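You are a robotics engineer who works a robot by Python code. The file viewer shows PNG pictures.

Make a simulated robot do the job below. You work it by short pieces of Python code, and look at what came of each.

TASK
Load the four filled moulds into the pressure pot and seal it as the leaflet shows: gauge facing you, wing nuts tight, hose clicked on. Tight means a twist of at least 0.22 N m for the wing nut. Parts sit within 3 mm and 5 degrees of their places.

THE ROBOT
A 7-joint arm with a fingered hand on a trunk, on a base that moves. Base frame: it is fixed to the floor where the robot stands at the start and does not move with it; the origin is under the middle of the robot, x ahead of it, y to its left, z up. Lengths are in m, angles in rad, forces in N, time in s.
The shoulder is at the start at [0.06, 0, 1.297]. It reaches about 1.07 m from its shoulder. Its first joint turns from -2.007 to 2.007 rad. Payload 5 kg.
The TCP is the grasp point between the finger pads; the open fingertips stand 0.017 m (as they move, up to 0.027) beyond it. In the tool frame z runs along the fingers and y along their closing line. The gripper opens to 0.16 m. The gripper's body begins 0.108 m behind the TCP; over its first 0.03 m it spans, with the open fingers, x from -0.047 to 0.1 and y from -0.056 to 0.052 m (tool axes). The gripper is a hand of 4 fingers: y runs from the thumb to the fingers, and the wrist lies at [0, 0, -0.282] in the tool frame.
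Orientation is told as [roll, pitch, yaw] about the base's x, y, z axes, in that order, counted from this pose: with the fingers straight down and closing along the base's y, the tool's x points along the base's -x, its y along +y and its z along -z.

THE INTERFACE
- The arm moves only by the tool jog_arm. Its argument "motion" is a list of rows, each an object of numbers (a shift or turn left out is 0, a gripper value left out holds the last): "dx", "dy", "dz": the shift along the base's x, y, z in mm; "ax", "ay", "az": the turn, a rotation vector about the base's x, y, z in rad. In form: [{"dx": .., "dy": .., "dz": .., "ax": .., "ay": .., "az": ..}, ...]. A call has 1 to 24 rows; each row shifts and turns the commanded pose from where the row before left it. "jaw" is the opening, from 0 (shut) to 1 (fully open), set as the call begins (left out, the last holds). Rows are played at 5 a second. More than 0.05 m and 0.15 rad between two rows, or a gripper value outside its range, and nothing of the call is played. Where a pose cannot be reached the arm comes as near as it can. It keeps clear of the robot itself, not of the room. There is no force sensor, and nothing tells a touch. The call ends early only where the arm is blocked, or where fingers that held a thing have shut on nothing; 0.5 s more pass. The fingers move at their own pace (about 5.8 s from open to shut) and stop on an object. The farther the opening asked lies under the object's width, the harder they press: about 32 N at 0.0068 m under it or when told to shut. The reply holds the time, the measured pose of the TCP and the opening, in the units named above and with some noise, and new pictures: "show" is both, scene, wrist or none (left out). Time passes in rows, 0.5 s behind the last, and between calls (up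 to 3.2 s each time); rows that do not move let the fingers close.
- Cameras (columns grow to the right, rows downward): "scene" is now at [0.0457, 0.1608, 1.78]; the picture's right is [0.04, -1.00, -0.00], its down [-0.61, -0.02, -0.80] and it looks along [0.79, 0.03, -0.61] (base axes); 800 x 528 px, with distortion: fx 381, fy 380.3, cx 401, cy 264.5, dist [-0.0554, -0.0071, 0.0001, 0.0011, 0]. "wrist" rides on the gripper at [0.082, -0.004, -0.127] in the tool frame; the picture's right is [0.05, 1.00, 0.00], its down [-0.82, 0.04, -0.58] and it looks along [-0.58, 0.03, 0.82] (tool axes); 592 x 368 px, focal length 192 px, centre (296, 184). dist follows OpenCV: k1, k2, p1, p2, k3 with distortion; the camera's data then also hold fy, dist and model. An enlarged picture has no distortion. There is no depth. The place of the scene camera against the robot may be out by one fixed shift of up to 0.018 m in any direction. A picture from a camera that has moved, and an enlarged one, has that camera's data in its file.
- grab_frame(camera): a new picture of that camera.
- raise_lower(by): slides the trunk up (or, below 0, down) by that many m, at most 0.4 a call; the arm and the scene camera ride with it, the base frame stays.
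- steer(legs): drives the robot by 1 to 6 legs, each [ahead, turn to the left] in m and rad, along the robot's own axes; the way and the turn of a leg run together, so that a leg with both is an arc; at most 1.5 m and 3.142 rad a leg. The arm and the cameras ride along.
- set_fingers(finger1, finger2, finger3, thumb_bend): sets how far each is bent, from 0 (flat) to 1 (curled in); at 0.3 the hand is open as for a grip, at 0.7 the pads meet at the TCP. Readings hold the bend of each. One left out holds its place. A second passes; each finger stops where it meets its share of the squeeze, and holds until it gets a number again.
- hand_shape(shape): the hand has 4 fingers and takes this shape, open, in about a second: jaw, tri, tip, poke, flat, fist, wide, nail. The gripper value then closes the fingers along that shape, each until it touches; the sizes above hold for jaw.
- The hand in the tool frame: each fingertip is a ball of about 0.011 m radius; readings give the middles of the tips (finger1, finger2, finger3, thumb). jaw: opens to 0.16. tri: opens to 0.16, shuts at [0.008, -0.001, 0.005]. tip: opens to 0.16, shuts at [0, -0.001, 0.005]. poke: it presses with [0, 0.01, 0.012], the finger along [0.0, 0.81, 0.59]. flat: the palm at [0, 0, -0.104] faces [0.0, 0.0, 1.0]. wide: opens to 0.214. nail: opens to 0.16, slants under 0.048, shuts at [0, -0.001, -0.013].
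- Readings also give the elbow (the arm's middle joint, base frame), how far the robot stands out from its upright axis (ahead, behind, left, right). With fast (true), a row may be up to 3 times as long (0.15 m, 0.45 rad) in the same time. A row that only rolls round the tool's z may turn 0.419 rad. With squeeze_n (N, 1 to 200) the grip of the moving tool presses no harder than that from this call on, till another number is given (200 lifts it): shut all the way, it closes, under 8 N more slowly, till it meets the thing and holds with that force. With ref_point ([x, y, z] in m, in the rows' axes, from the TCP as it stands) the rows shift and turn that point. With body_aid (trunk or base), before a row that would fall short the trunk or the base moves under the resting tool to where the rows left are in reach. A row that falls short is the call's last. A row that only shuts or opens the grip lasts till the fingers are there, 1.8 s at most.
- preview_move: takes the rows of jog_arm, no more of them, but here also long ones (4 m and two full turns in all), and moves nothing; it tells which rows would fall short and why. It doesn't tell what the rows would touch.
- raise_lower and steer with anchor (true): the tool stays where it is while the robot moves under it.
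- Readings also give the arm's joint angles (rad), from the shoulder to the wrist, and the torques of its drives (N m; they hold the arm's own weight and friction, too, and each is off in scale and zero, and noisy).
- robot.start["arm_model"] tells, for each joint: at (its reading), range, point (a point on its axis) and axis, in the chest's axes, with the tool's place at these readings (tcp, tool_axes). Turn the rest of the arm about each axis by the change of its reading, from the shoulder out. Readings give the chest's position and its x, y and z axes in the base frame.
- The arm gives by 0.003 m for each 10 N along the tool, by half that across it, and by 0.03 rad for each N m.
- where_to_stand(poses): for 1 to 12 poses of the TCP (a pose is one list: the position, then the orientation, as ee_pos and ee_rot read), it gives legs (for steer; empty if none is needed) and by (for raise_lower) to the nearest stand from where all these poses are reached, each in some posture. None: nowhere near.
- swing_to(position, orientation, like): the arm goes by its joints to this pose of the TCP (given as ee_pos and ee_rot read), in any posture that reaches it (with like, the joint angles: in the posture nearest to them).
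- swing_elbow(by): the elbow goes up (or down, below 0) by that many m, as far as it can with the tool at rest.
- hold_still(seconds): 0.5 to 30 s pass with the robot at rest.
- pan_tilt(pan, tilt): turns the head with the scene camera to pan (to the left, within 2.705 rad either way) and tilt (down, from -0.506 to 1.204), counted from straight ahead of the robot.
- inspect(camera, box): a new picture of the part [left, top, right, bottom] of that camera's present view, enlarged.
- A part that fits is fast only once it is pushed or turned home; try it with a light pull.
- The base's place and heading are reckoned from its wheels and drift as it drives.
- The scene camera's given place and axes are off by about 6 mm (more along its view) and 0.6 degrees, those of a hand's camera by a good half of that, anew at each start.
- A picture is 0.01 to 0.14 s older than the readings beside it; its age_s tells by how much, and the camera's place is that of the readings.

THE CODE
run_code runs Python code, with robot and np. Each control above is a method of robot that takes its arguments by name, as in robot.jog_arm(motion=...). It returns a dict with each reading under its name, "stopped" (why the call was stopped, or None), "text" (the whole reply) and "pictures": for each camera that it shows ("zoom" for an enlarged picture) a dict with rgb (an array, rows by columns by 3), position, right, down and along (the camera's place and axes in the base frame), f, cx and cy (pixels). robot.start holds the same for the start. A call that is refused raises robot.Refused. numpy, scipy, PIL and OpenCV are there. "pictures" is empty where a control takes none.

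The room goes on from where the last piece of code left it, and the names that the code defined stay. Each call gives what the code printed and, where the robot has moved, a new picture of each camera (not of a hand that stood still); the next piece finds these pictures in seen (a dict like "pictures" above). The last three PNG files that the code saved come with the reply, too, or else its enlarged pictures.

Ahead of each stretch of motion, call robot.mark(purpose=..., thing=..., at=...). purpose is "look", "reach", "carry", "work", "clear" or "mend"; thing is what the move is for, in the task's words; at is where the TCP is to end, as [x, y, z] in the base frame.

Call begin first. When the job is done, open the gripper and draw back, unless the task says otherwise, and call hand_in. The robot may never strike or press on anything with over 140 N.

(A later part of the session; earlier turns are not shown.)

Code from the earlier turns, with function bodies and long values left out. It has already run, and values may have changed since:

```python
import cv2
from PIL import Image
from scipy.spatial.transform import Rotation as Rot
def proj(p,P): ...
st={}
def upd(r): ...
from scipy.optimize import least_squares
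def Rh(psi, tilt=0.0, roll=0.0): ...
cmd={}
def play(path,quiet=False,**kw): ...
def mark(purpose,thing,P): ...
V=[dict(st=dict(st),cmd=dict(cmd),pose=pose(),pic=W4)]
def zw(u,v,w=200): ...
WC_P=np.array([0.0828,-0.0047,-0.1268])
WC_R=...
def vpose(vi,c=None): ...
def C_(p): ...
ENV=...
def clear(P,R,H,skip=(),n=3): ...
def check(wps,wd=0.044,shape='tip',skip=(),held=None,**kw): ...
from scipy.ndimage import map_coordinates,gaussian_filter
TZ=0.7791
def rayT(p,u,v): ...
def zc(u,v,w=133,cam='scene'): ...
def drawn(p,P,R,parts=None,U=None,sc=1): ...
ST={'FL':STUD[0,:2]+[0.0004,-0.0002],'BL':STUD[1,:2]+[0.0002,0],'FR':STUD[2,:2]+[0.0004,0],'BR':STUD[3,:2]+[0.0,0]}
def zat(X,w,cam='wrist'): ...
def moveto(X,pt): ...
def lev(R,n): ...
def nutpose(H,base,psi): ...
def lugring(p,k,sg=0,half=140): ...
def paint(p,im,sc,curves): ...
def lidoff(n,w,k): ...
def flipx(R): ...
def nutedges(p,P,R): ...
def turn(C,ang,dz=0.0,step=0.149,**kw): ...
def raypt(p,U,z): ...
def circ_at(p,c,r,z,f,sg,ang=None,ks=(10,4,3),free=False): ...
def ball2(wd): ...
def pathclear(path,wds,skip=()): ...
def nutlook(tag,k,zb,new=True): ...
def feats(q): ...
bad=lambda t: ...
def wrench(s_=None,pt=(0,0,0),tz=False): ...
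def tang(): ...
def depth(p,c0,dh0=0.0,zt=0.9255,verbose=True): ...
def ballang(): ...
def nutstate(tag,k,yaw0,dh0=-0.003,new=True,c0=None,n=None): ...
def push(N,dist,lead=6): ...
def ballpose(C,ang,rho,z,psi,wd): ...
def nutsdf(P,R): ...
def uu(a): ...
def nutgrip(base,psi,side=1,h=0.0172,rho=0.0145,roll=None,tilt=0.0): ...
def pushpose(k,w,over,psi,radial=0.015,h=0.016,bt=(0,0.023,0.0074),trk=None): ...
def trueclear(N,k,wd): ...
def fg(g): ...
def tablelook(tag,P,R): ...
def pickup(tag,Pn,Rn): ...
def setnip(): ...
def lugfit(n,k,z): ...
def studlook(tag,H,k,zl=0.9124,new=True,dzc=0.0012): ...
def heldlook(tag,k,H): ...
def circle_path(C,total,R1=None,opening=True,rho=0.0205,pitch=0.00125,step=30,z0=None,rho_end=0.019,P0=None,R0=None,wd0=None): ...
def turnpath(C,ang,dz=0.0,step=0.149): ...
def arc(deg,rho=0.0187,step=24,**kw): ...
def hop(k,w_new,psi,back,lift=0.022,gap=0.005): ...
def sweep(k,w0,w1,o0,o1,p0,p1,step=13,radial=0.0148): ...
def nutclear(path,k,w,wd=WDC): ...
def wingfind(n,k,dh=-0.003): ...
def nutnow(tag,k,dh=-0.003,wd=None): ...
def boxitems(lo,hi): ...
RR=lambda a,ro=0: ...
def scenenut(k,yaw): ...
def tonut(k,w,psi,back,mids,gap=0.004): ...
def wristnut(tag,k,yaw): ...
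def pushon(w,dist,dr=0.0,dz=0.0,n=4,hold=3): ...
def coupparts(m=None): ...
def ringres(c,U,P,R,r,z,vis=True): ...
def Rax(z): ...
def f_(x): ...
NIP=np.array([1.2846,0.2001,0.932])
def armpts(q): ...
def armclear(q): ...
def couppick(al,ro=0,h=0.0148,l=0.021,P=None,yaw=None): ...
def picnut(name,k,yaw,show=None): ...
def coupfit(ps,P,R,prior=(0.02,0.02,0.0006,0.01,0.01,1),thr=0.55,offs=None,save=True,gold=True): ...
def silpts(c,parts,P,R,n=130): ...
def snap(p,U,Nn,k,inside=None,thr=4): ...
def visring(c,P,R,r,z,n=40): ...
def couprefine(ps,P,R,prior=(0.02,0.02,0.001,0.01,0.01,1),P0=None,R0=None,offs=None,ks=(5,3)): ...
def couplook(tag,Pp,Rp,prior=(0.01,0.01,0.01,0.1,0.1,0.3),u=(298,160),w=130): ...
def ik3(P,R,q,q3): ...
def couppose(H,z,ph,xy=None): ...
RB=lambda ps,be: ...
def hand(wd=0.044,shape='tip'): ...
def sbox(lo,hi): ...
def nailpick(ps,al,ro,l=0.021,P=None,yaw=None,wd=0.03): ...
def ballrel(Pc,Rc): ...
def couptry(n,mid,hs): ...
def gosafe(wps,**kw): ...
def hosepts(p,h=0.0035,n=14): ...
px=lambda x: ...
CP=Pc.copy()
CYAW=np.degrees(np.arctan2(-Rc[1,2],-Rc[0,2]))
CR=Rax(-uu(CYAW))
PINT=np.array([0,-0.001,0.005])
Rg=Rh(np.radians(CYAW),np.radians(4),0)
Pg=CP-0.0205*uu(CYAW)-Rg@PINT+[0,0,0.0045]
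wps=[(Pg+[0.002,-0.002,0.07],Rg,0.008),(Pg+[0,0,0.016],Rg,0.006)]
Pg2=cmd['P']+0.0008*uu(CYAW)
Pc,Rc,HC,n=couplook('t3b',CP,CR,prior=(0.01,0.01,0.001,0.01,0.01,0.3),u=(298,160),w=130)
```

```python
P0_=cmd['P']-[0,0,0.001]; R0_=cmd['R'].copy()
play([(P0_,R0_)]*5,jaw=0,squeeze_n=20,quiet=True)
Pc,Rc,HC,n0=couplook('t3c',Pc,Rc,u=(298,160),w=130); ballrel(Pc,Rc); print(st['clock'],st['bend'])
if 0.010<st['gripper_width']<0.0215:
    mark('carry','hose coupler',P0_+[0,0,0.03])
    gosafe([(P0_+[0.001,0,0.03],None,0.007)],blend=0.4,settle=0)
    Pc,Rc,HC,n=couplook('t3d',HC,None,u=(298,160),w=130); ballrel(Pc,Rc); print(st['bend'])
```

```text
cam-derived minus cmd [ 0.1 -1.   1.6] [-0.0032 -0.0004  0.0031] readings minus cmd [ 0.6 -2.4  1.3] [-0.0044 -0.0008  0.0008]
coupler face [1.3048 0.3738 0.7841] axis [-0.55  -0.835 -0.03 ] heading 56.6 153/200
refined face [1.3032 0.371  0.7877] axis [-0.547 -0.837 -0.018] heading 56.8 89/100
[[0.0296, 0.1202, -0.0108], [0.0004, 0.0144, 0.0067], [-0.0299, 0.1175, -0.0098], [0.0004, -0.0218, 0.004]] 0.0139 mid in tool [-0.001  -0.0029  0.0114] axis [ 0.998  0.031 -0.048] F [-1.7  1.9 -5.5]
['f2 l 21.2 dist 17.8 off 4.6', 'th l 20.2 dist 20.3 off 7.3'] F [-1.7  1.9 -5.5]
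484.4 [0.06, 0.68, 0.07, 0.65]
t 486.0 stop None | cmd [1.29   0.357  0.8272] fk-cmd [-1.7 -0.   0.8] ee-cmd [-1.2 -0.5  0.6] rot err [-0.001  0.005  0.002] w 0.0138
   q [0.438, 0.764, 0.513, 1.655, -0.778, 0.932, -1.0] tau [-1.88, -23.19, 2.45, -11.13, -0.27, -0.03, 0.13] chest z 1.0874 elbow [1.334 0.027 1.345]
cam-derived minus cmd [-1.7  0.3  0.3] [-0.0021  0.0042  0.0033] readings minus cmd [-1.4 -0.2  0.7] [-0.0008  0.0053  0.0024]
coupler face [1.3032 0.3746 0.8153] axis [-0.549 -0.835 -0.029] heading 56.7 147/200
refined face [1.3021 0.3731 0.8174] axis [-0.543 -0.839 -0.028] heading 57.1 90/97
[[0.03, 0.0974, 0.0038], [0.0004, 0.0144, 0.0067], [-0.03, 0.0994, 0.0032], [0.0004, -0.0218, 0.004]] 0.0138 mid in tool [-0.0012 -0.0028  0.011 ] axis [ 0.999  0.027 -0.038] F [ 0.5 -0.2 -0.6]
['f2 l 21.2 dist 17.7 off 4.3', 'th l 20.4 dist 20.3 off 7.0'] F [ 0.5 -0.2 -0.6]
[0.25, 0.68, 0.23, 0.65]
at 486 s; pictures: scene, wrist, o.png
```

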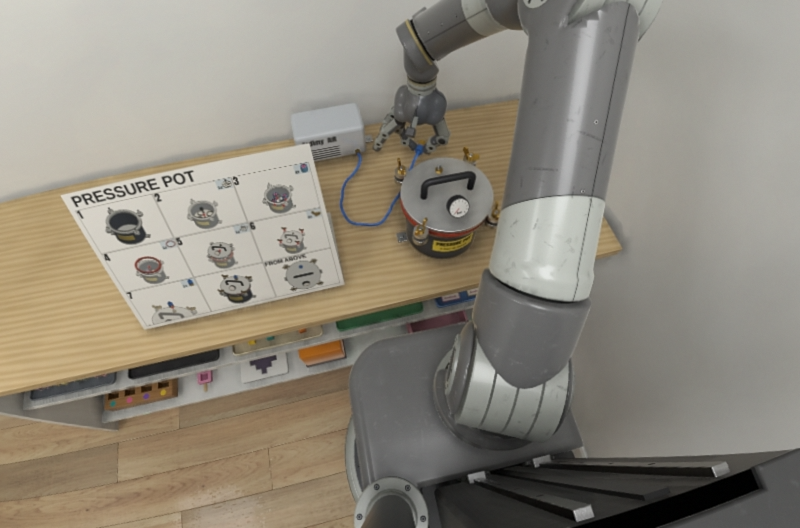

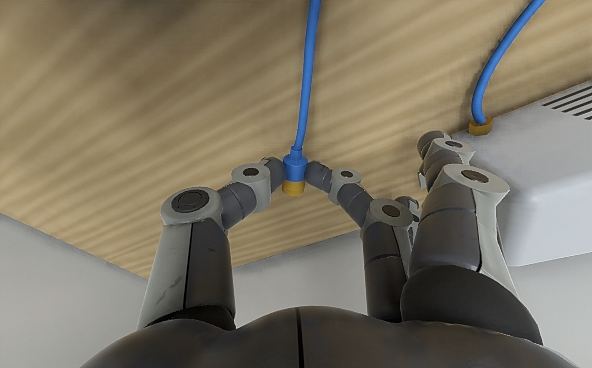

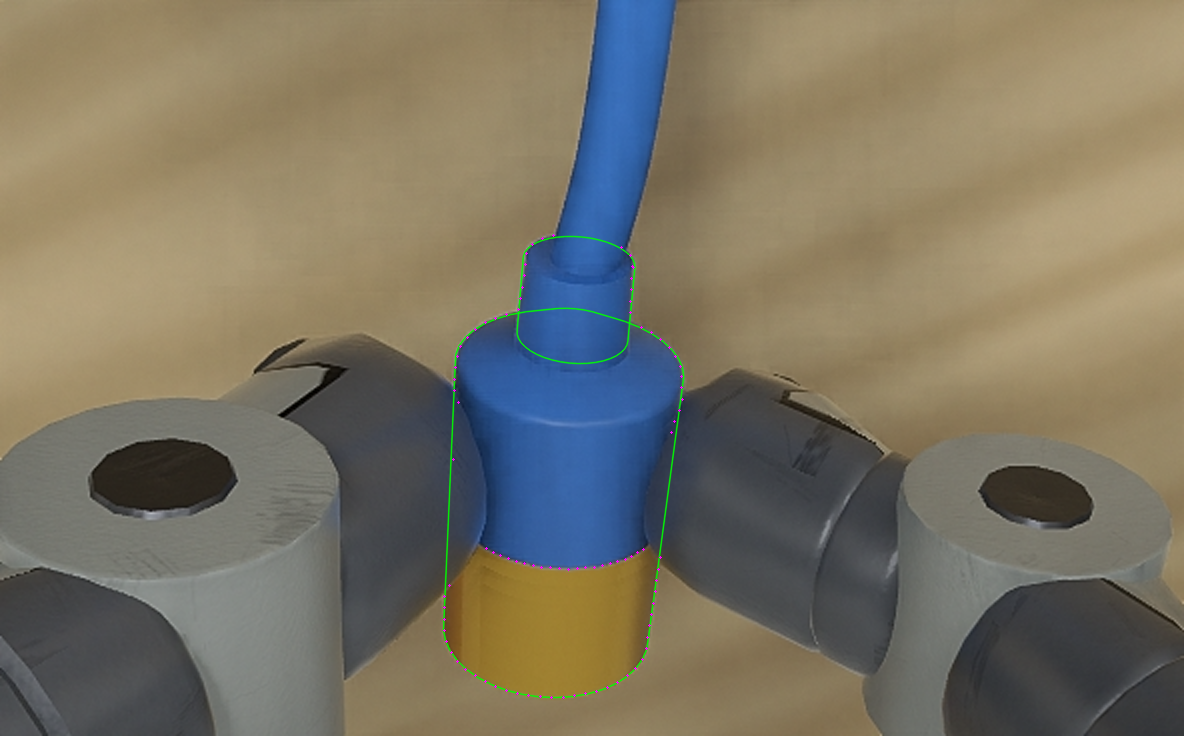

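```python
PD,RD2=couppose(HC,0.95,19)
WA=[((1.281,0.351,0.885),RB(54,-4)),((1.262,0.335,0.96),RB(45,0)),((1.26,0.29,0.99),RB(34,30)),((1.275,0.235,1.0),RB(24,62)),(PD,RD2)]
check(WA,0.016,'droop',held=[[*(HC[0]+l*HC[1][:,2]),0.011] for l in(0.005,0.025)],v=0.012,w=0.07)
mark('carry','hose coupler',PD)
gosafe(WA[:1],v=0.011,w=0.06,blend=0.5,settle=0)
Pc,Rc,HC,n=couplook('t3e',HC,None,u=(298,160),w=130); ballrel(Pc,Rc); print(st['bend'])
```

```text
37 rows; clearance [(6, 'compressor', 'f1', 3), (11, 'nipple', 'held', 36), (17, 'handle', 'th', 36), (29, 'nutBR', 'th', 36), (29, 'table', 'held', 0), (32, 'lid', 'held', 36)]
   q end [ 0.87  1.12  0.55  1.39 -0.41  2.41 -1.76  0.  ] min [ 0.42  0.56  0.51  1.38 -0.78  0.93 -1.76  0.  ] max [ 0.87  1.12  0.55  1.66 -0.37  2.41 -0.99  0.  ]
37 rows: every row is in reach
t 487.6 stop None | cmd [1.281 0.351 0.885] fk-cmd [-0.  -2.1 -0.3] ee-cmd [-1.2 -2.5  0.7] rot err [0.    0.004 0.005] w 0.0138
   q [0.443, 0.656, 0.531, 1.669, -0.733, 1.026, -0.988] tau [-1.54, -21.73, 2.12, -11.58, -0.17, -0.11, 0.02] chest z 1.0874 elbow [1.322 0.001 1.374]
cam-derived minus cmd [ 0.3 -2.3 -0.9] [0.0006 0.0042 0.0049] readings minus cmd [-0.6 -2.3  0.2] [0.0005 0.0036 0.0048]
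coupler face [1.2965 0.3648 0.8729] axis [-0.61  -0.792 -0.031] heading 52.4 137/200
refined face [1.2956 0.3638 0.8746] axis [-0.605 -0.795 -0.039] heading 52.7 83/97
[[0.03, 0.0974, 0.0038], [0.0004, 0.0144, 0.0067], [-0.03, 0.0994, 0.0032], [0.0004, -0.0218, 0.004]] 0.0138 mid in tool [-0.0013 -0.0028  0.0111] axis [ 0.999  0.026 -0.029] F [ 0.2 -0.  -0.9]
['f2 l 21.3 dist 17.7 off 4.3', 'th l 20.4 dist 20.3 off 7.0'] F [ 0.2 -0.  -0.9]
[0.25, 0.68, 0.24, 0.65]
at 488 s; pictures: scene, wrist, o.png
```

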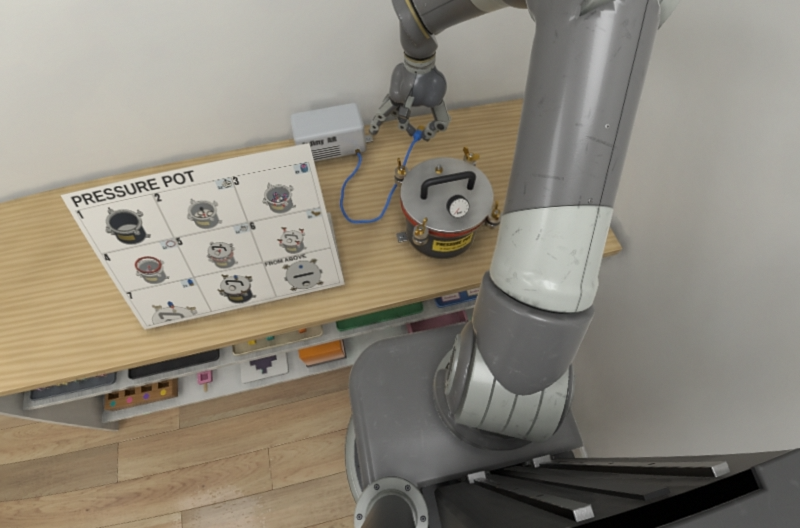

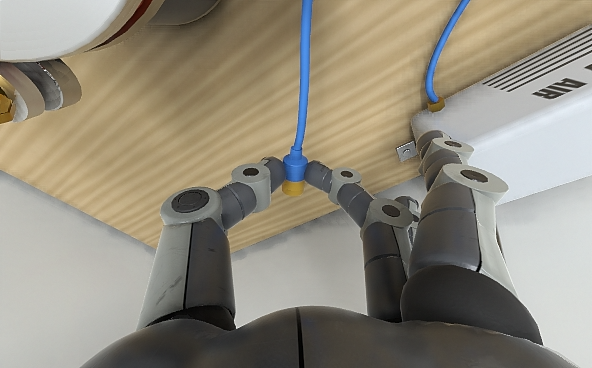

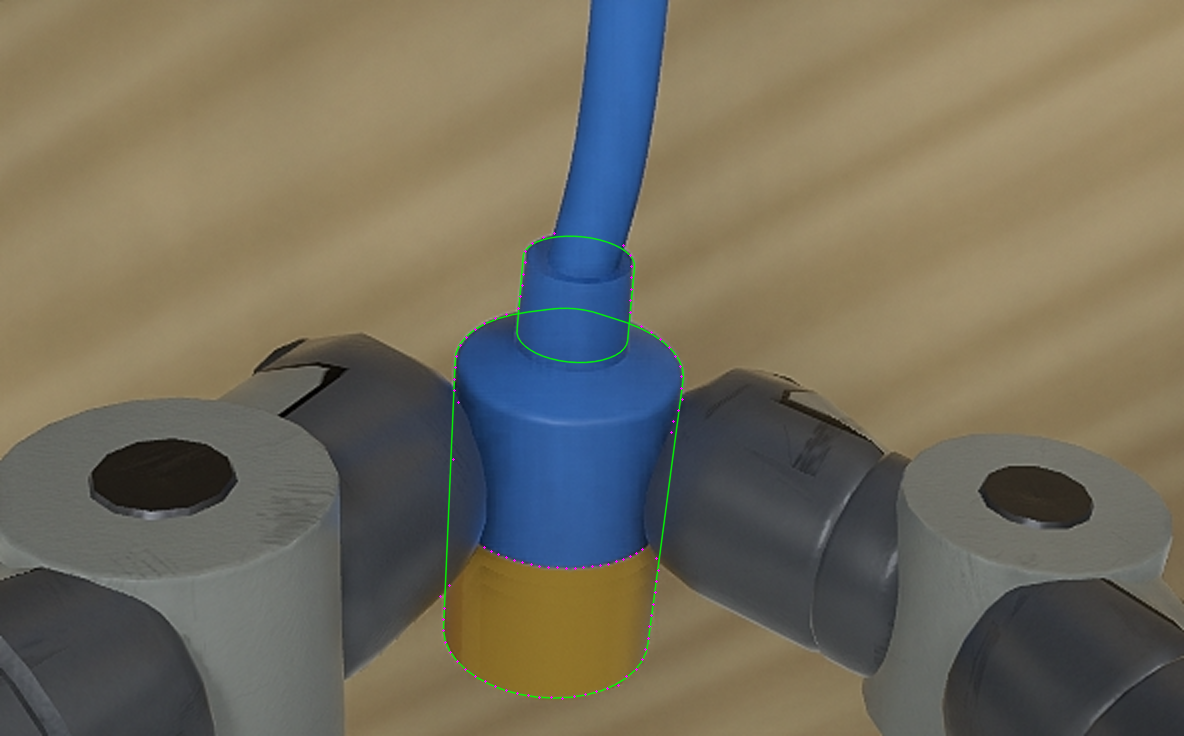

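```python
gosafe([WA[1],((1.26,0.305,0.98),RB(38,20))],v=0.012,w=0.06,blend=0.7,settle=0)
Pc,Rc,HC,n=couplook('t3f',HC,None,u=(298,160),w=130); ballrel(Pc,Rc); print(st['bend'])
```

```text
t 491.1 stop None | cmd [1.26  0.305 0.98 ] fk-cmd [ 1.5 -0.  -0.5] ee-cmd [ 0.3  0.3 -0.5] rot err [-0.001 -0.001 -0.003] w 0.0137
   q [0.546, 0.665, 0.59, 1.443, -0.583, 1.63, -1.18] tau [-2.37, -23.14, 2.4, -12.52, 0.29, 0.55, 0.09] chest z 1.087 elbow [ 1.341 -0.01   1.372]
cam-derived minus cmd [ 2.2  1.  -0.3] [-0.0026 -0.0023  0.001 ] readings minus cmd [ 0.9  0.1 -0.5] [-0.0012 -0.0009 -0.0025]
coupler face [1.2755 0.3119 0.9609] axis [-0.752 -0.541  0.376] heading 35.7 141/200
refined face [1.2753 0.312  0.9621] axis [-0.754 -0.55   0.359] heading 36.1 89/97
[[0.03, 0.0974, 0.0038], [0.0004, 0.0144, 0.0067], [-0.03, 0.0994, 0.0032], [0.0004, -0.0218, 0.004]] 0.0137 mid in tool [-0.0012 -0.0028  0.0109] axis [ 0.999  0.028 -0.019] F [0.9 0.4 1.1]
['f2 l 21.1 dist 17.6 off 4.2', 'th l 20.2 dist 20.2 off 6.9'] F [0.9 0.4 1.1]
[0.25, 0.68, 0.24, 0.65]
at 491 s; pictures: scene, wrist, o.png
```

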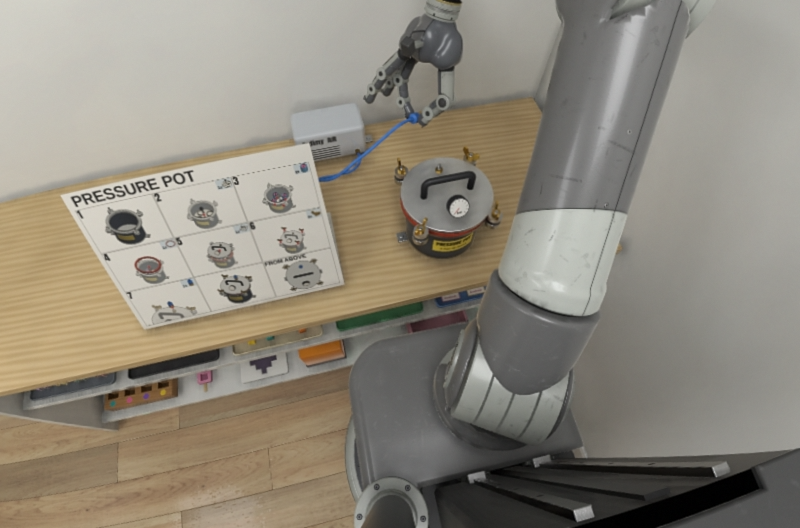

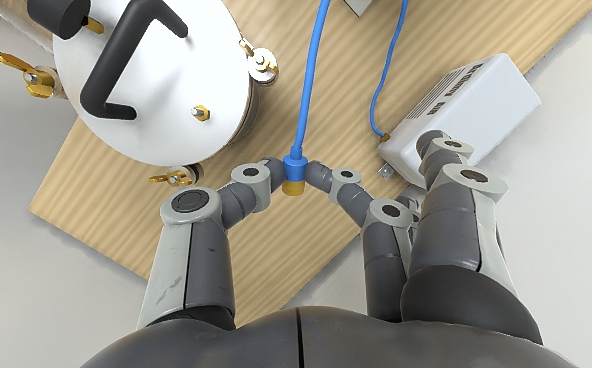

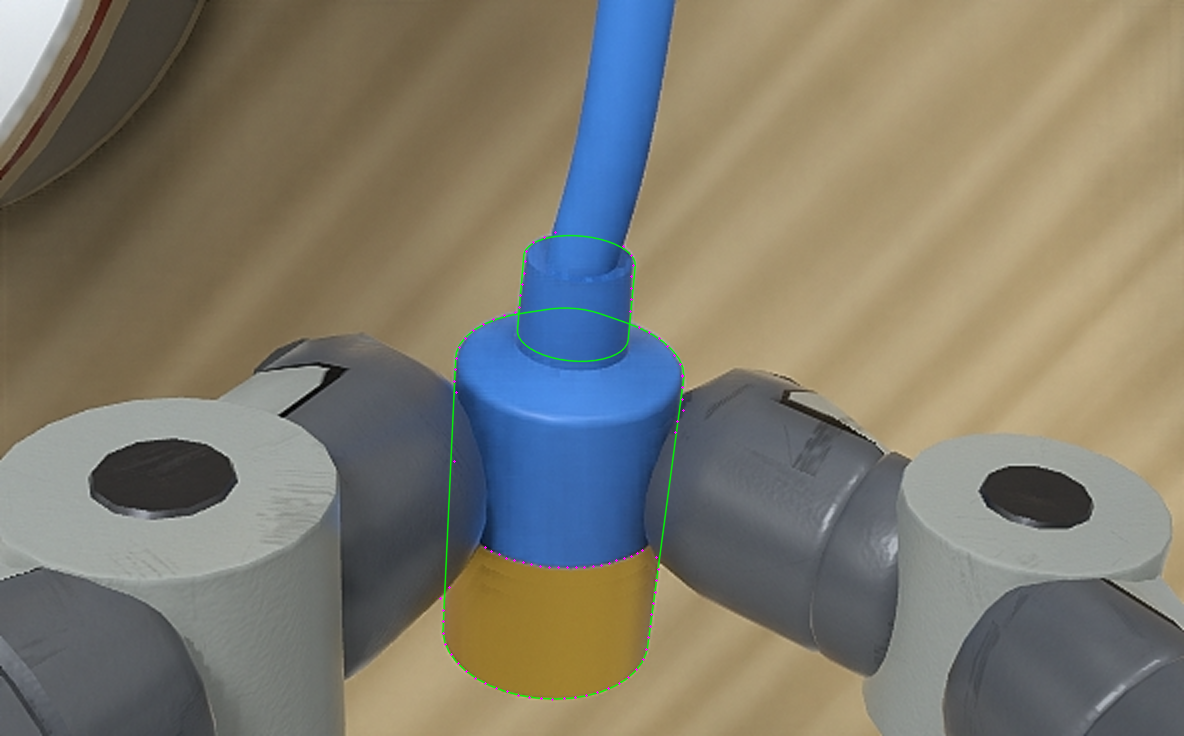

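```python
sS=zc(365,150,130); Image.fromarray(sS['rgb']).save('a.png')
nH=zw(365,70,220); Image.fromarray(cv2.resize(nH['rgb'],None,fx=2,fy=2,interpolation=cv2.INTER_CUBIC)).save('b.png')
nF=zw(296,184,592)
def bluepts(p,step=6):
    im=cv2.GaussianBlur(p['rgb'],(0,0),0.8).astype(float); m=((im[...,2]-im[...,0])/(im.max(2)+10)>0.3).astype(np.uint8)
    return m,cv2.distanceTransform(m,cv2.DIST_L2,5)
mw,dw=bluepts(nF); ms,ds=bluepts(sS)
for side,(u0,u1) in dict(coup=(280,345),port=(360,420)).items():
    for v in range(2,150,14):
        us=np.where(mw[v,u0:u1])[0]
        if not len(us): continue
        o,d=rayT(nF,u0+us.mean(),v); t=np.arange(0.08,0.6,0.001); X=o+t[:,None]*d; X=X[X[:,2]>TZ]; U=proj(C_(sS),X)
        val=map_coordinates(ds,[U[:,1],U[:,0]],order=1); pk=[j for j in range(1,len(val)-1) if val[j]>3 and val[j]>=val[max(0,j-8):j+8].max()]
        print(side,v,len(us),[X[j].round(3) for j in pk])
print(ENV['leaflet'] if 'leaflet' in ENV else ENV.keys())
```

```text
coup 2 9 [array([1.16 , 0.242, 0.969])]
coup 16 9 [array([1.169, 0.246, 0.973])]
coup 30 9 [array([1.178, 0.25 , 0.976])]
coup 44 9 [array([1.186, 0.254, 0.978])]
coup 58 8 [array([1.194, 0.259, 0.98 ])]
coup 72 8 [array([1.201, 0.263, 0.98 ])]
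coup 86 8 [array([1.209, 0.268, 0.981])]
coup 100 9 [array([1.216, 0.273, 0.981])]
coup 114 9 [array([1.224, 0.278, 0.981])]
coup 128 8 [array([1.232, 0.283, 0.98 ])]
coup 142 8 [array([1.241, 0.288, 0.978])]
port 2 5 [array([1.043, 0.285, 0.858])]
port 16 5 [array([1.048, 0.293, 0.848])]
port 30 4 [array([1.058, 0.3  , 0.844]), array([1.052, 0.301, 0.834])]
port 44 5 [array([1.065, 0.307, 0.83 ])]
port 58 4 [array([1.074, 0.317, 0.82 ])]
port 72 4 [array([1.087, 0.327, 0.815])]
port 86 4 [array([1.107, 0.334, 0.821]), array([1.1  , 0.337, 0.805])]
port 100 4 [array([1.139, 0.334, 0.856]), array([1.132, 0.338, 0.839]), array([1.117, 0.346, 0.797])]
port 114 3 [array([1.147, 0.349, 0.836]), array([1.139, 0.354, 0.814]), array([1.135, 0.357, 0.801])]
port 128 5 [array([1.15 , 0.374, 0.811]), array([1.141, 0.383, 0.78 ])]
<function sbox.<locals>.f at 0x7f0d5e37ae80>
at 491 s; pictures: a.png, b.png
```

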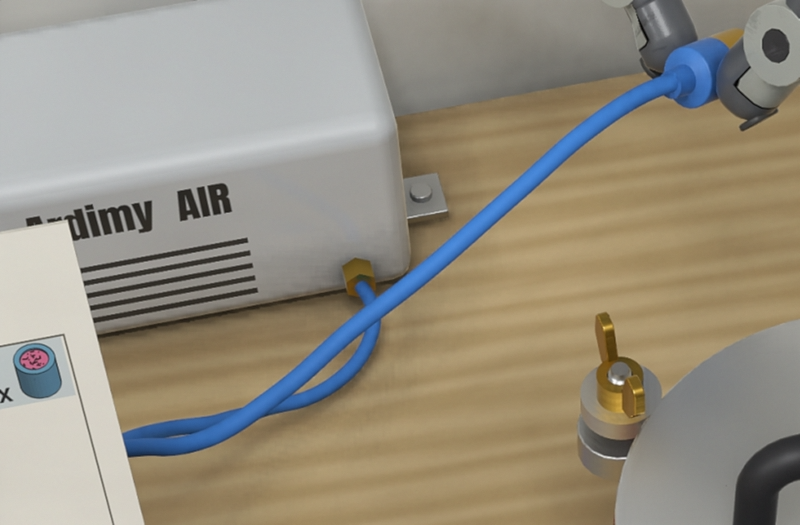

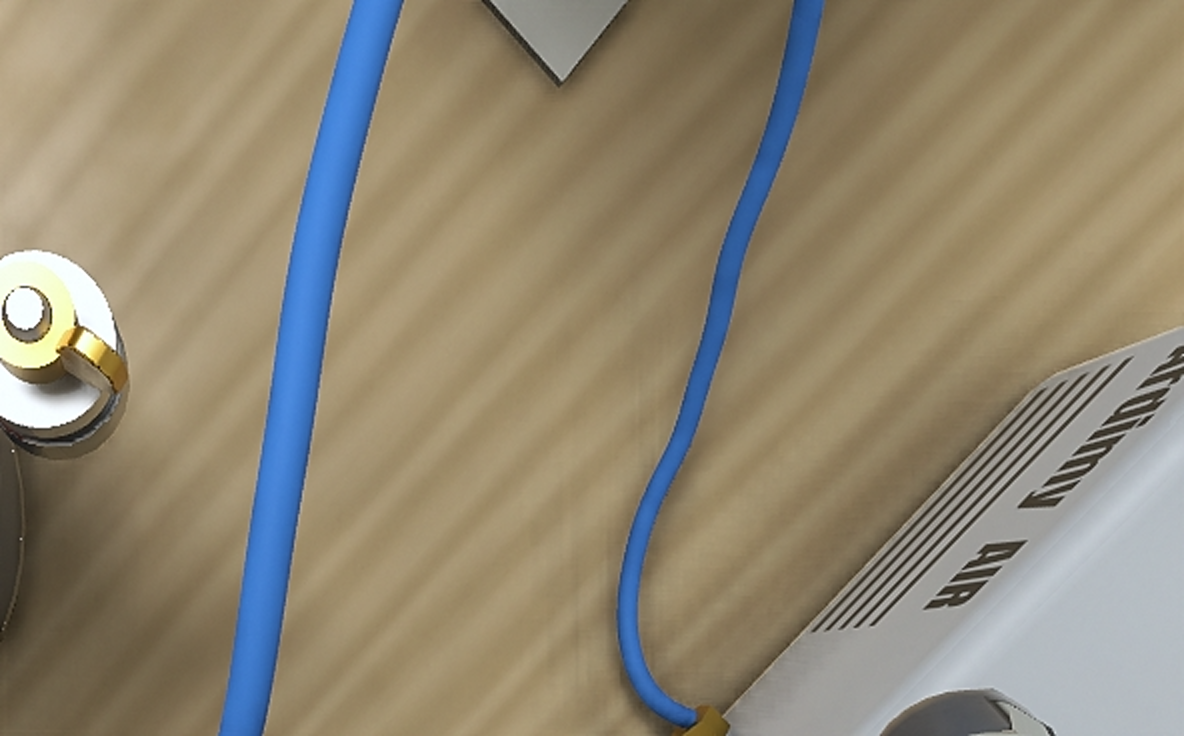

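```python
img=np.full((700,900,3),255,np.uint8)
def px(X): return np.c_[(X[:,0]-0.85)*1800,(0.48-X[:,1])*1800].round().astype(int)
cols=[(255,0,0),(0,160,0),(0,0,255),(200,0,200),(0,180,180),(120,120,0),(0,0,0)]
res=[]
for i,v in enumerate(V[:159]):
    if 'pic' not in v: continue
    p=v['pic']; m,_=bluepts(p); U=np.argwhere(m>0)[:,::-1]
    if len(U)<100: continue
    Pv,Rv=vpose(i); Rc_=Rv@WC_R; o=Pv+Rv@WC_P; D=np.c_[(U[:,0]-p['cx'])/p['f'],(U[:,1]-p['cy'])/p['f'],np.ones(len(U))]@Rc_.T
    D=D[D[:,2]<-0.2]; X=o+D*((TZ+0.004-o[2])/D[:,2])[:,None]; X=X[(X[:,0]<1.17)&(X[:,0]>0.86)&(X[:,1]>0.12)&(X[:,1]<0.46)]
    res.append(((X[:,0]<1.03).sum(),i,X))
res.sort(key=lambda r:-r[0])
for (k,i,X),c in zip(res[:7],cols):
    print(i,k,V[i]['pose'][0].round(2))
    for u in px(X): cv2.circle(img,tuple(int(a) for a in u),1,c,-1)
for s_ in np.arange(0.9,1.35,0.05): u=px(np.array([[s_,0.1]]))[0]; cv2.line(img,(int(u[0]),0),(int(u[0]),700),(200,200,200)); cv2.putText(img,'%.2f'%s_,(int(u[0]),690),0,0.5,(0,0,0))
for d_ in np.arange(0.15,0.46,0.05): u=px(np.array([[0.85,d_]]))[0]; cv2.line(img,(0,int(u[1])),(900,int(u[1])),(200,200,200)); cv2.putText(img,'%.2f'%d_,(2,int(u[1])),0,0.5,(0,0,0))
Image.fromarray(img).save('a.png')
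```

```text
127 2929 [0.94 0.42 0.8 ]
126 2865 [0.94 0.42 0.8 ]
125 2326 [0.94 0.42 0.82]
109 2191 [1.15 0.33 0.83]
110 1925 [1.15 0.33 0.8 ]
111 1833 [1.15 0.33 0.8 ]
17 1632 [1.1  0.17 0.81]
at 491 s; pictures: a.png
```

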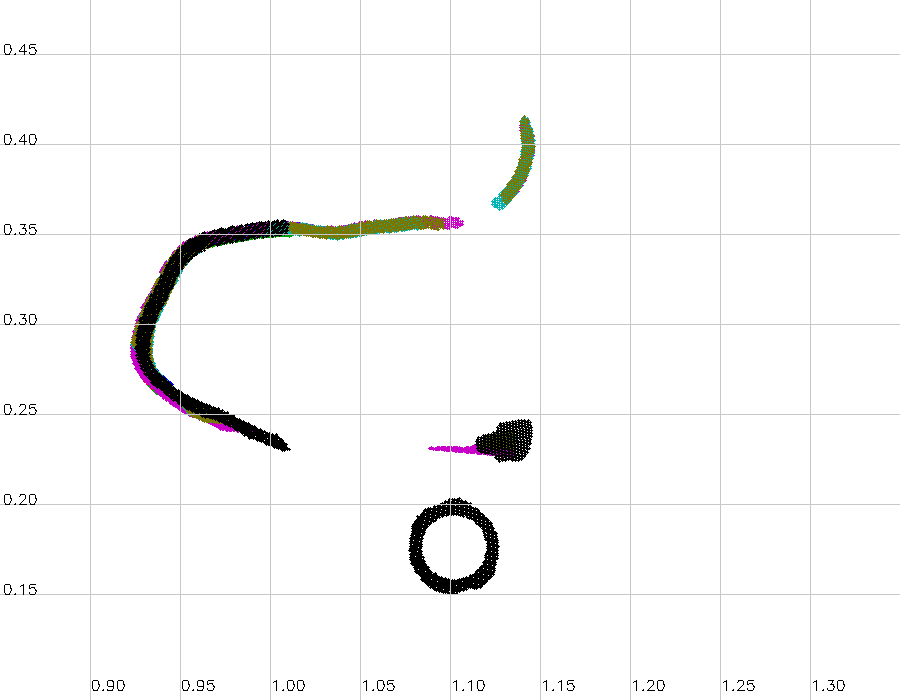

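```python
from scipy.interpolate import splprep,splev
K0=np.array([(1.143,0.405,0.791),(1.14,0.38,0.786),(1.115,0.358,0.7825),(1.04,0.351,0.7825),(0.962,0.345,0.7825),(0.927,0.287,0.7825),(0.96,0.25,0.7825),(1.02,0.229,0.7825),(1.07,0.232,0.785),(1.116,0.231,0.789)])
tck,_=splprep(K0.T,s=0); Xf=np.array(splev(np.linspace(0,1,400),tck)).T; sf=np.r_[0,np.cumsum(np.linalg.norm(np.diff(Xf,axis=0),axis=1))]
NS=13; Xn=np.array([np.interp(np.linspace(0,sf[-1],NS+1),sf,Xf[:,j]) for j in range(3)]).T; E0=np.diff(Xn,axis=0); LL=sf[-1]/NS; print('length',sf[-1])
def rod(x):
    Rj=Rot.from_rotvec(x.reshape(-1,3)).as_matrix(); R=np.eye(3); X=[Xn[0]]
    for j in range(NS): R=R@Rj[j]; X.append(X[-1]+R@E0[j])
    return np.array(X),R@Rj[-1]
R00=Rh(0,0,0)
def rodsolve(P,R,g,x0,ax=np.array([1,0,0.])):
    Re=R@R00.T; Pe=P+R@np.array([0.02,-0.002,0.011]); KP=3e5; KR=2e3
    def f(x):
        X,Rn=rod(x); return np.r_[x/np.sqrt(LL),np.sqrt(KP)*(X[-1]-Pe),np.sqrt(KR)*Rot.from_matrix(Rn@Re.T).as_rotvec(),np.sqrt(2*g*LL*(X[1:-1,2]-0.3)),300*np.minimum(X[1:-1,2]-0.7825,0)]
    x=least_squares(f,x0,max_nfev=60).x; X,Rn=rod(x); F=KP*(X[-1]-Pe); M=KR*Rot.from_matrix(Rn@Re.T).as_rotvec()+np.cross(0.02*R[:,0],F)
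    return x,X,R.T@F,R.T@M
OBS=np.array([[1.16,0.242,0.969],[1.186,0.254,0.978],[1.216,0.273,0.981],[1.043,0.285,0.858],[1.065,0.307,0.83],[1.087,0.327,0.815]])
def dl(X,p): A=X[:-1];B=X[1:];t=np.clip(((p-A)*(B-A)).sum(1)/((B-A)**2).sum(1),0,1);return np.linalg.norm(A+t[:,None]*(B-A)-p,axis=1).min()
seq=[('a2 loss',(1.295,0.341,0.855),RB(45,6)),('9cm',(1.281,0.351,0.885),RB(53,-2)),('now',(1.26,0.305,0.98),RB(36,21)),('a1 loss',(1.175,0.28,0.975),RB(7,22)),('45',(1.27,0.26,0.99),RB(28,45)),('65',(1.275,0.235,1.0),RB(24,65)),('90',(1.295,0.204,0.96),RB(19,90))]
for g in (20,100,300):
    x=np.zeros(3*NS+3)
    for nm,P,R in seq:
        x,X,F,M=rodsolve(np.array(P),R,g,x); print(g,nm,'F/EI',F.round(0),'M/EI',M.round(1),[round(dl(X,o)*1e3) for o in OBS] if nm=='now' else '', 'apex',X[X[:,0].argmin()].round(3))
```

```text
length 0.4997865730784647
20 a2 loss F/EI [69.  5. 16.] M/EI [ 0.7 -0.7 -1.4]  apex [1.077 0.244 0.838]
20 9cm F/EI [66. 16. 10.] M/EI [ 0.7  0.3 -0.1]  apex [1.074 0.249 0.847]
20 now F/EI [ 1. 24. 69.] M/EI [ 2.7 -6.7  3.6] [8, 3, 4, 36, 32, 22] apex [1.035 0.282 0.92 ]
20 a1 loss F/EI [-21.  -3.  58.] M/EI [ 3.4 -7.4  1.6]  apex [0.963 0.326 0.92 ]
20 45 F/EI [-52.  37.  80.] M/EI [  2.9 -10.3   7.7]  apex [1.049 0.296 0.94 ]
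20 65 F/EI [-100.   48.   75.] M/EI [  2.6 -12.   11.9]  apex [1.068 0.31  0.958]
20 90 F/EI [-115.   55.   55.] M/EI [  1.9 -11.1  13.9]  apex [1.104 0.322 0.932]
100 a2 loss F/EI [71. -1. 47.] M/EI [ 0.8 -3.8 -2. ]  apex [1.082 0.233 0.805]
100 9cm F/EI [75. 10. 38.] M/EI [ 0.8 -2.5 -0.8]  apex [1.08  0.236 0.819]
100 now F/EI [ 3. 22. 87.] M/EI [ 2.7 -8.5  3. ] [2, 4, 5, 22, 23, 18] apex [1.036 0.267 0.908]
100 a1 loss F/EI [-19.  -4.  76.] M/EI [ 3.4 -9.2  1. ]  apex [0.961 0.311 0.907]
100 45 F/EI [-59.  36.  94.] M/EI [  3.  -12.1   7.1]  apex [1.046 0.283 0.93 ]
100 65 F/EI [-110.   46.   83.] M/EI [  2.7 -13.5  11.5]  apex [1.064 0.3   0.951]
100 90 F/EI [-128.   51.   55.] M/EI [  2.  -12.1  13.8]  apex [1.099 0.305 0.963]
300 a2 loss F/EI [69. -5. 92.] M/EI [ 0.3 -7.5 -2.6]  apex [1.087 0.23  0.782]
300 9cm F/EI [85.  1. 94.] M/EI [ 0.5 -7.2 -1.8]  apex [1.093 0.228 0.782]
300 now F/EI [  3.  12. 141.] M/EI [  2.6 -13.3   1.1] [21, 16, 9, 24, 18, 19] apex [1.049 0.232 0.871]
300 a1 loss F/EI [-19. -12. 130.] M/EI [  3.4 -13.9  -0.5]  apex [0.965 0.276 0.873]
300 45 F/EI [-80.  29. 135.] M/EI [  3.  -16.9   5.4]  apex [1.048 0.248 0.897]
300 65 F/EI [-141.   41.  107.] M/EI [  2.7 -18.1  10.1]  apex [1.058 0.269 0.926]
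300 90 F/EI [-164.   42.   58.] M/EI [  2.1 -15.9  13.1]  apex [1.085 0.278 0.942]
at 491 s; pictures: none, as the robot has not moved
```

```python
gosafe([((1.263,0.296,0.984),RB(36,25),0.005),((1.274,0.25,0.992),RB(27,50))],v=0.012,w=0.06,blend=0.7,settle=0,squeeze_n=30)
Pc,Rc,HC,n=couplook('t3g',HC,None,u=(298,160),w=130); ballrel(Pc,Rc); print(st['bend'])
```

```text
t 494.0 stop None | cmd [1.274 0.25  0.992] fk-cmd [ 0.1 -0.6 -1.2] ee-cmd [ 0.4 -0.1 -0.3] rot err [0.001 0.003 0.002] w 0.0135
   q [0.747, 0.817, 0.613, 1.407, -0.443, 1.986, -1.386] tau [-1.39, -24.33, 4.06, -11.18, 1.27, 1.6, -0.01] chest z 1.087 elbow [ 1.416 -0.014  1.325]
cam-derived minus cmd [ 0.9 -0.4 -1.6] [0.0023 0.0025 0.0042] readings minus cmd [ 0.3 -0.4 -0.8] [0.0006 0.0025 0.0019]
coupler face [1.2796 0.2486 0.9675] axis [-0.578 -0.254  0.776] heading 23.7 139/169
refined face [1.2797 0.249  0.9683] axis [-0.575 -0.262  0.775] heading 24.5 84/95
[[0.0297, 0.0945, 0.0042], [0.0004, 0.0144, 0.0067], [-0.0298, 0.0942, 0.0055], [-0.0001, -0.0208, 0.0047]] 0.0135 mid in tool [-0.0012 -0.0024  0.011 ] axis [ 0.999  0.031 -0.013] F [1.2 0.9 1.8]
['f2 l 21.2 dist 17.3 off 4.3', 'th l 19.6 dist 19.5 off 6.3'] F [1.2 0.9 1.8]
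[0.27, 0.68, 0.27, 0.65]
at 494 s; pictures: scene, wrist, o.png
```

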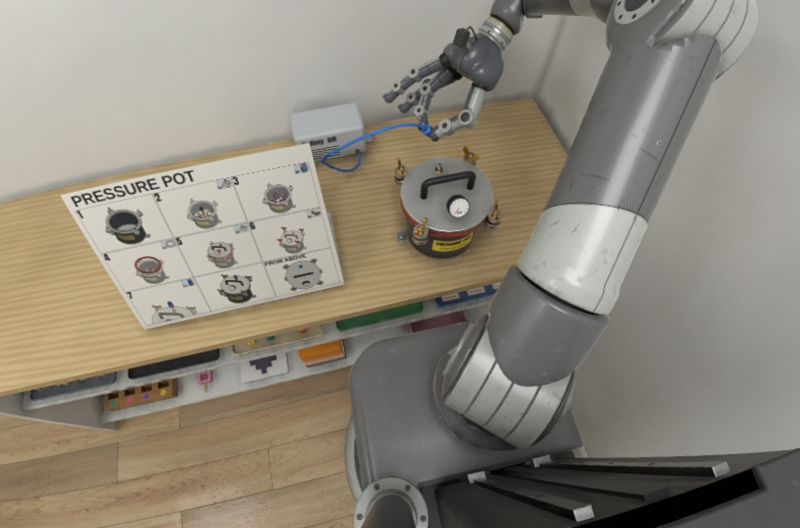

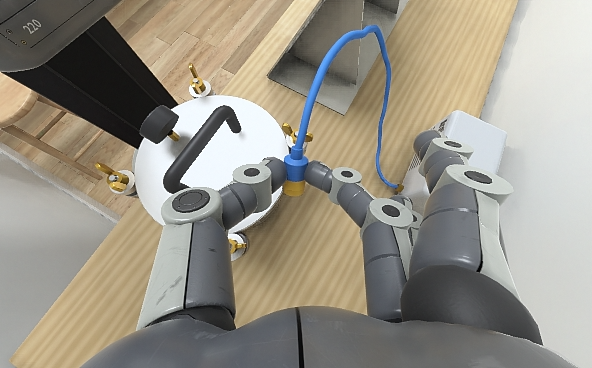

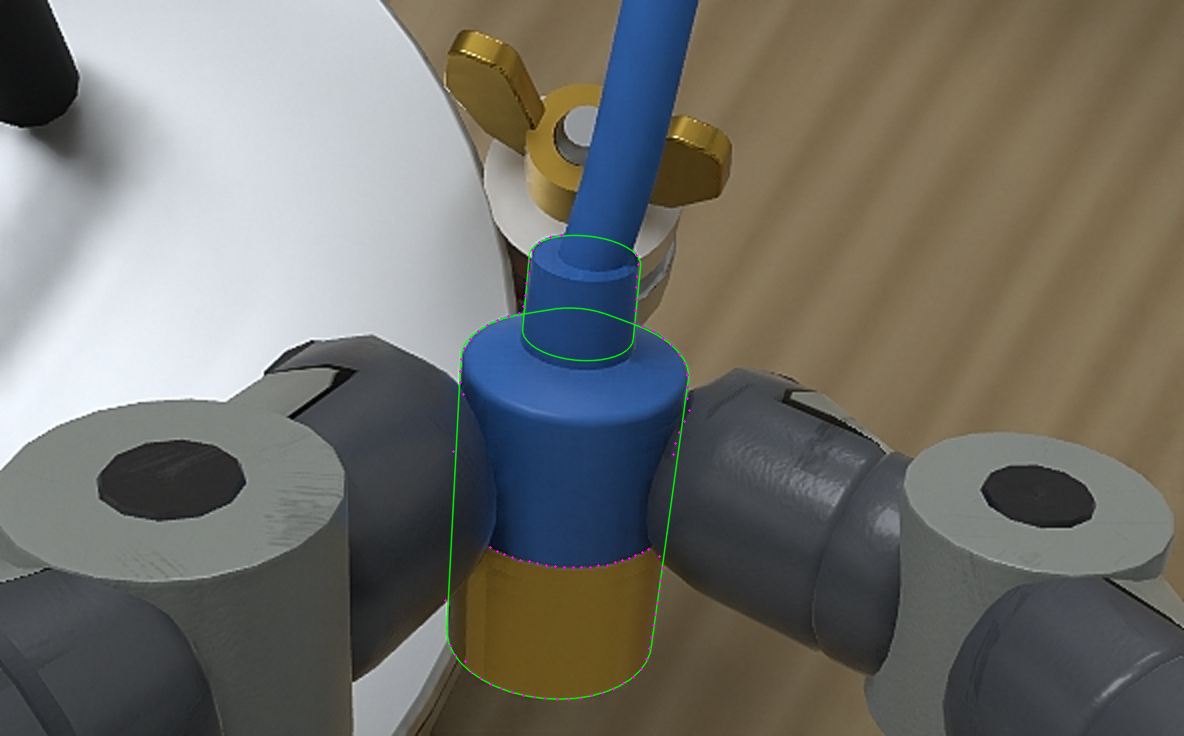

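```python
PD,RD2=couppose(HC,0.947,18.5)
wps=[((1.287,0.218,0.992),RB(21,76)),(PD+[0,0,0.012],RD2),(PD,RD2,0.006)]
check(wps,0.014,'droop',held=[[*(HC[0]+l*HC[1][:,2]),0.011] for l in(0.008,0.025)],v=0.012,w=0.06)
Pf,Rf=couppose(HC,0.9184,18.5); print(clear(Pf,Rf,hand(0.014,'droop'),('nipple','rackin'),4))
mark('carry','hose coupler',Pf)
gosafe(wps,v=0.012,w=0.065,blend=0.7,settle=1)
Pc,Rc,HC,n=couplook('t3h',HC,None,u=(298,180),w=150); ballrel(Pc,Rc); print(st['bend'])
```

```text
16 rows; clearance [(11, 'nipple', 'held', 15), (15, 'handle', 'th', 15), (25, 'nutBR', 'th', 15), (32, 'lid', 'held', 15), (39, 'stBR', 'palm', 14), (44, 'gasket', 'held', 15)]
   q end [ 0.92  1.16  0.63  1.39 -0.42  2.38 -1.7   0.  ] min [ 0.75  0.82  0.61  1.39 -0.44  2.   -1.7   0.  ] max [ 0.92  1.16  0.63  1.4  -0.4   2.38 -1.39  0.  ]
16 rows: every row is in reach
[(7, 'nutBR', 'th'), (9, 'lid', 'th'), (12, 'handle', 'th'), (17, 'gasket', 'th')]
t 497.5 stop None | cmd [1.2942 0.2058 0.9674] fk-cmd [ 0.1  0.  -0.6] ee-cmd [ 0.6 -0.3 -0.1] rot err [ 0.004  0.001 -0.   ] w 0.0135
   q [0.956, 1.187, 0.682, 1.393, -0.429, 2.346, -1.644] tau [-2.24, -24.88, 6.82, -7.05, 1.43, 1.99, 0.15] chest z 1.087 elbow [ 1.515 -0.02   1.205]
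cam-derived minus cmd [ 0.2  0.7 -2.3] [0.0053 0.0001 0.0005] readings minus cmd [ 0.4 -0.2 -0.3] [ 0.0036  0.0005 -0.0002]
coupler face [1.284  0.1994 0.946 ] axis [0.033 0.022 0.999] heading -146.0 152/200
refined face [1.285  0.2003 0.9462] axis [ 0.009 -0.     1.   ] heading 179.1 76/95
[[0.0297, 0.0945, 0.0042], [0.0004, 0.0144, 0.0067], [-0.0298, 0.0942, 0.0055], [-0.0001, -0.0208, 0.0047]] 0.0135 mid in tool [-0.001  -0.0024  0.0107] axis [ 0.999  0.032 -0.023] F [-0.8  0.2 -0.1]
['f2 l 21.0 dist 17.2 off 4.0', 'th l 19.4 dist 19.4 off 6.0'] F [-0.8  0.2 -0.1]
[0.27, 0.68, 0.27, 0.65]
at 498 s; pictures: scene, wrist, o.png
```

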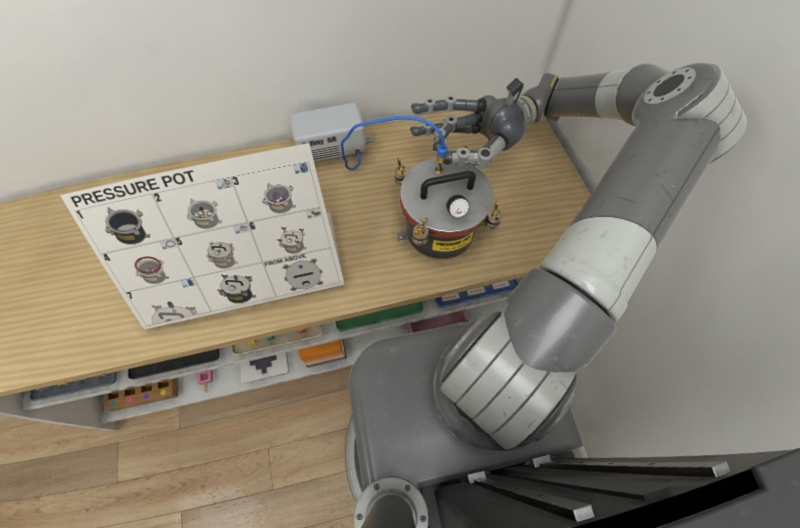

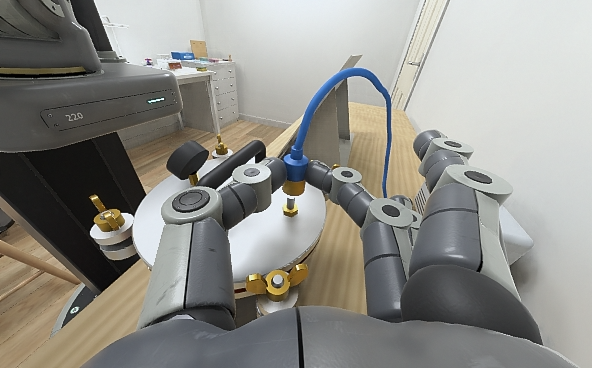

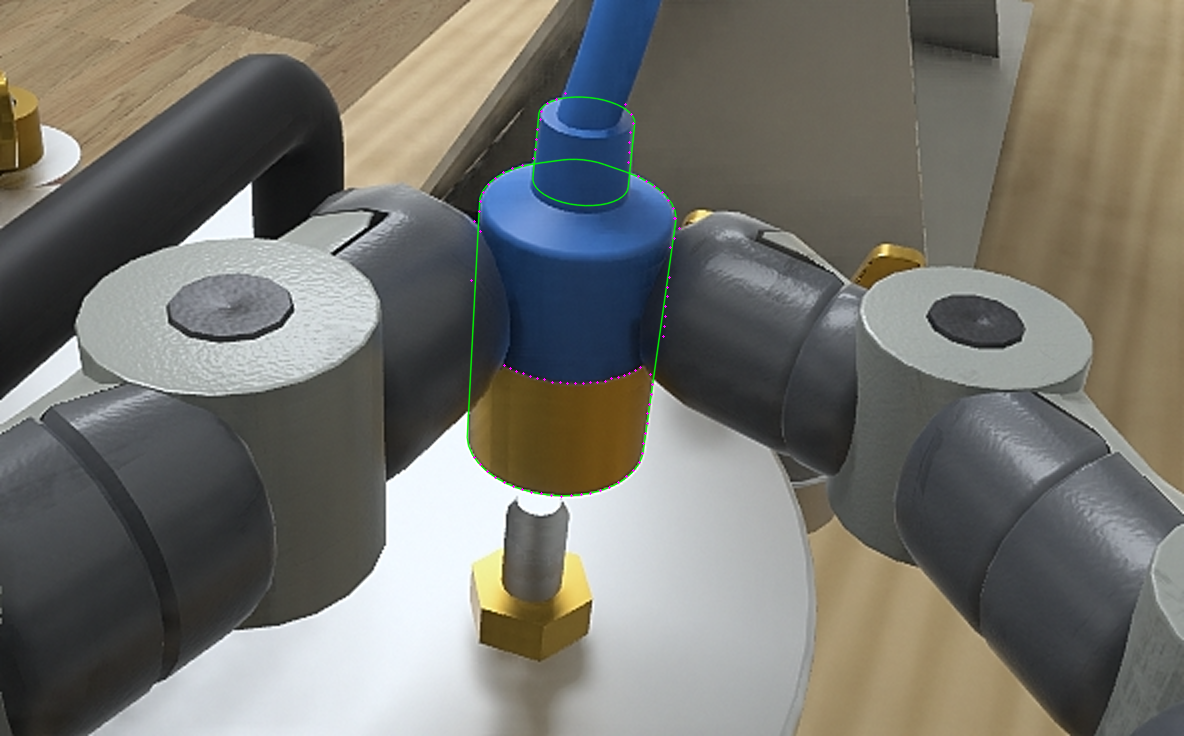

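```python
def alignpics():
    a=zw(292,196,60); b=zat(NIP+[0,0,0.012],42,'scene'); out=[]
    for p,sc in((a,2),(b,1.5)):
        im=drawn(p,Pc,Rc,coupparts(),sc=sc); c=C_(p)
        for z,r in((0.932,0.003),(0.9184,0.004)):
            t=np.linspace(0,2*np.pi,40); U=proj(c,np.c_[NIP[0]+r*np.cos(t),NIP[1]+r*np.sin(t),z+0*t]); cv2.polylines(im,[np.round(((U+0.5)*sc-0.5)*16).astype(np.int32)],True,(255,0,0),1,cv2.LINE_AA,4)
        out.append(im)
    Image.fromarray(out[0]).save('a.png'); Image.fromarray(out[1]).save('b.png'); return a,b
aW,aS=alignpics()
```

```text
at 498 s; pictures: a.png, b.png
```

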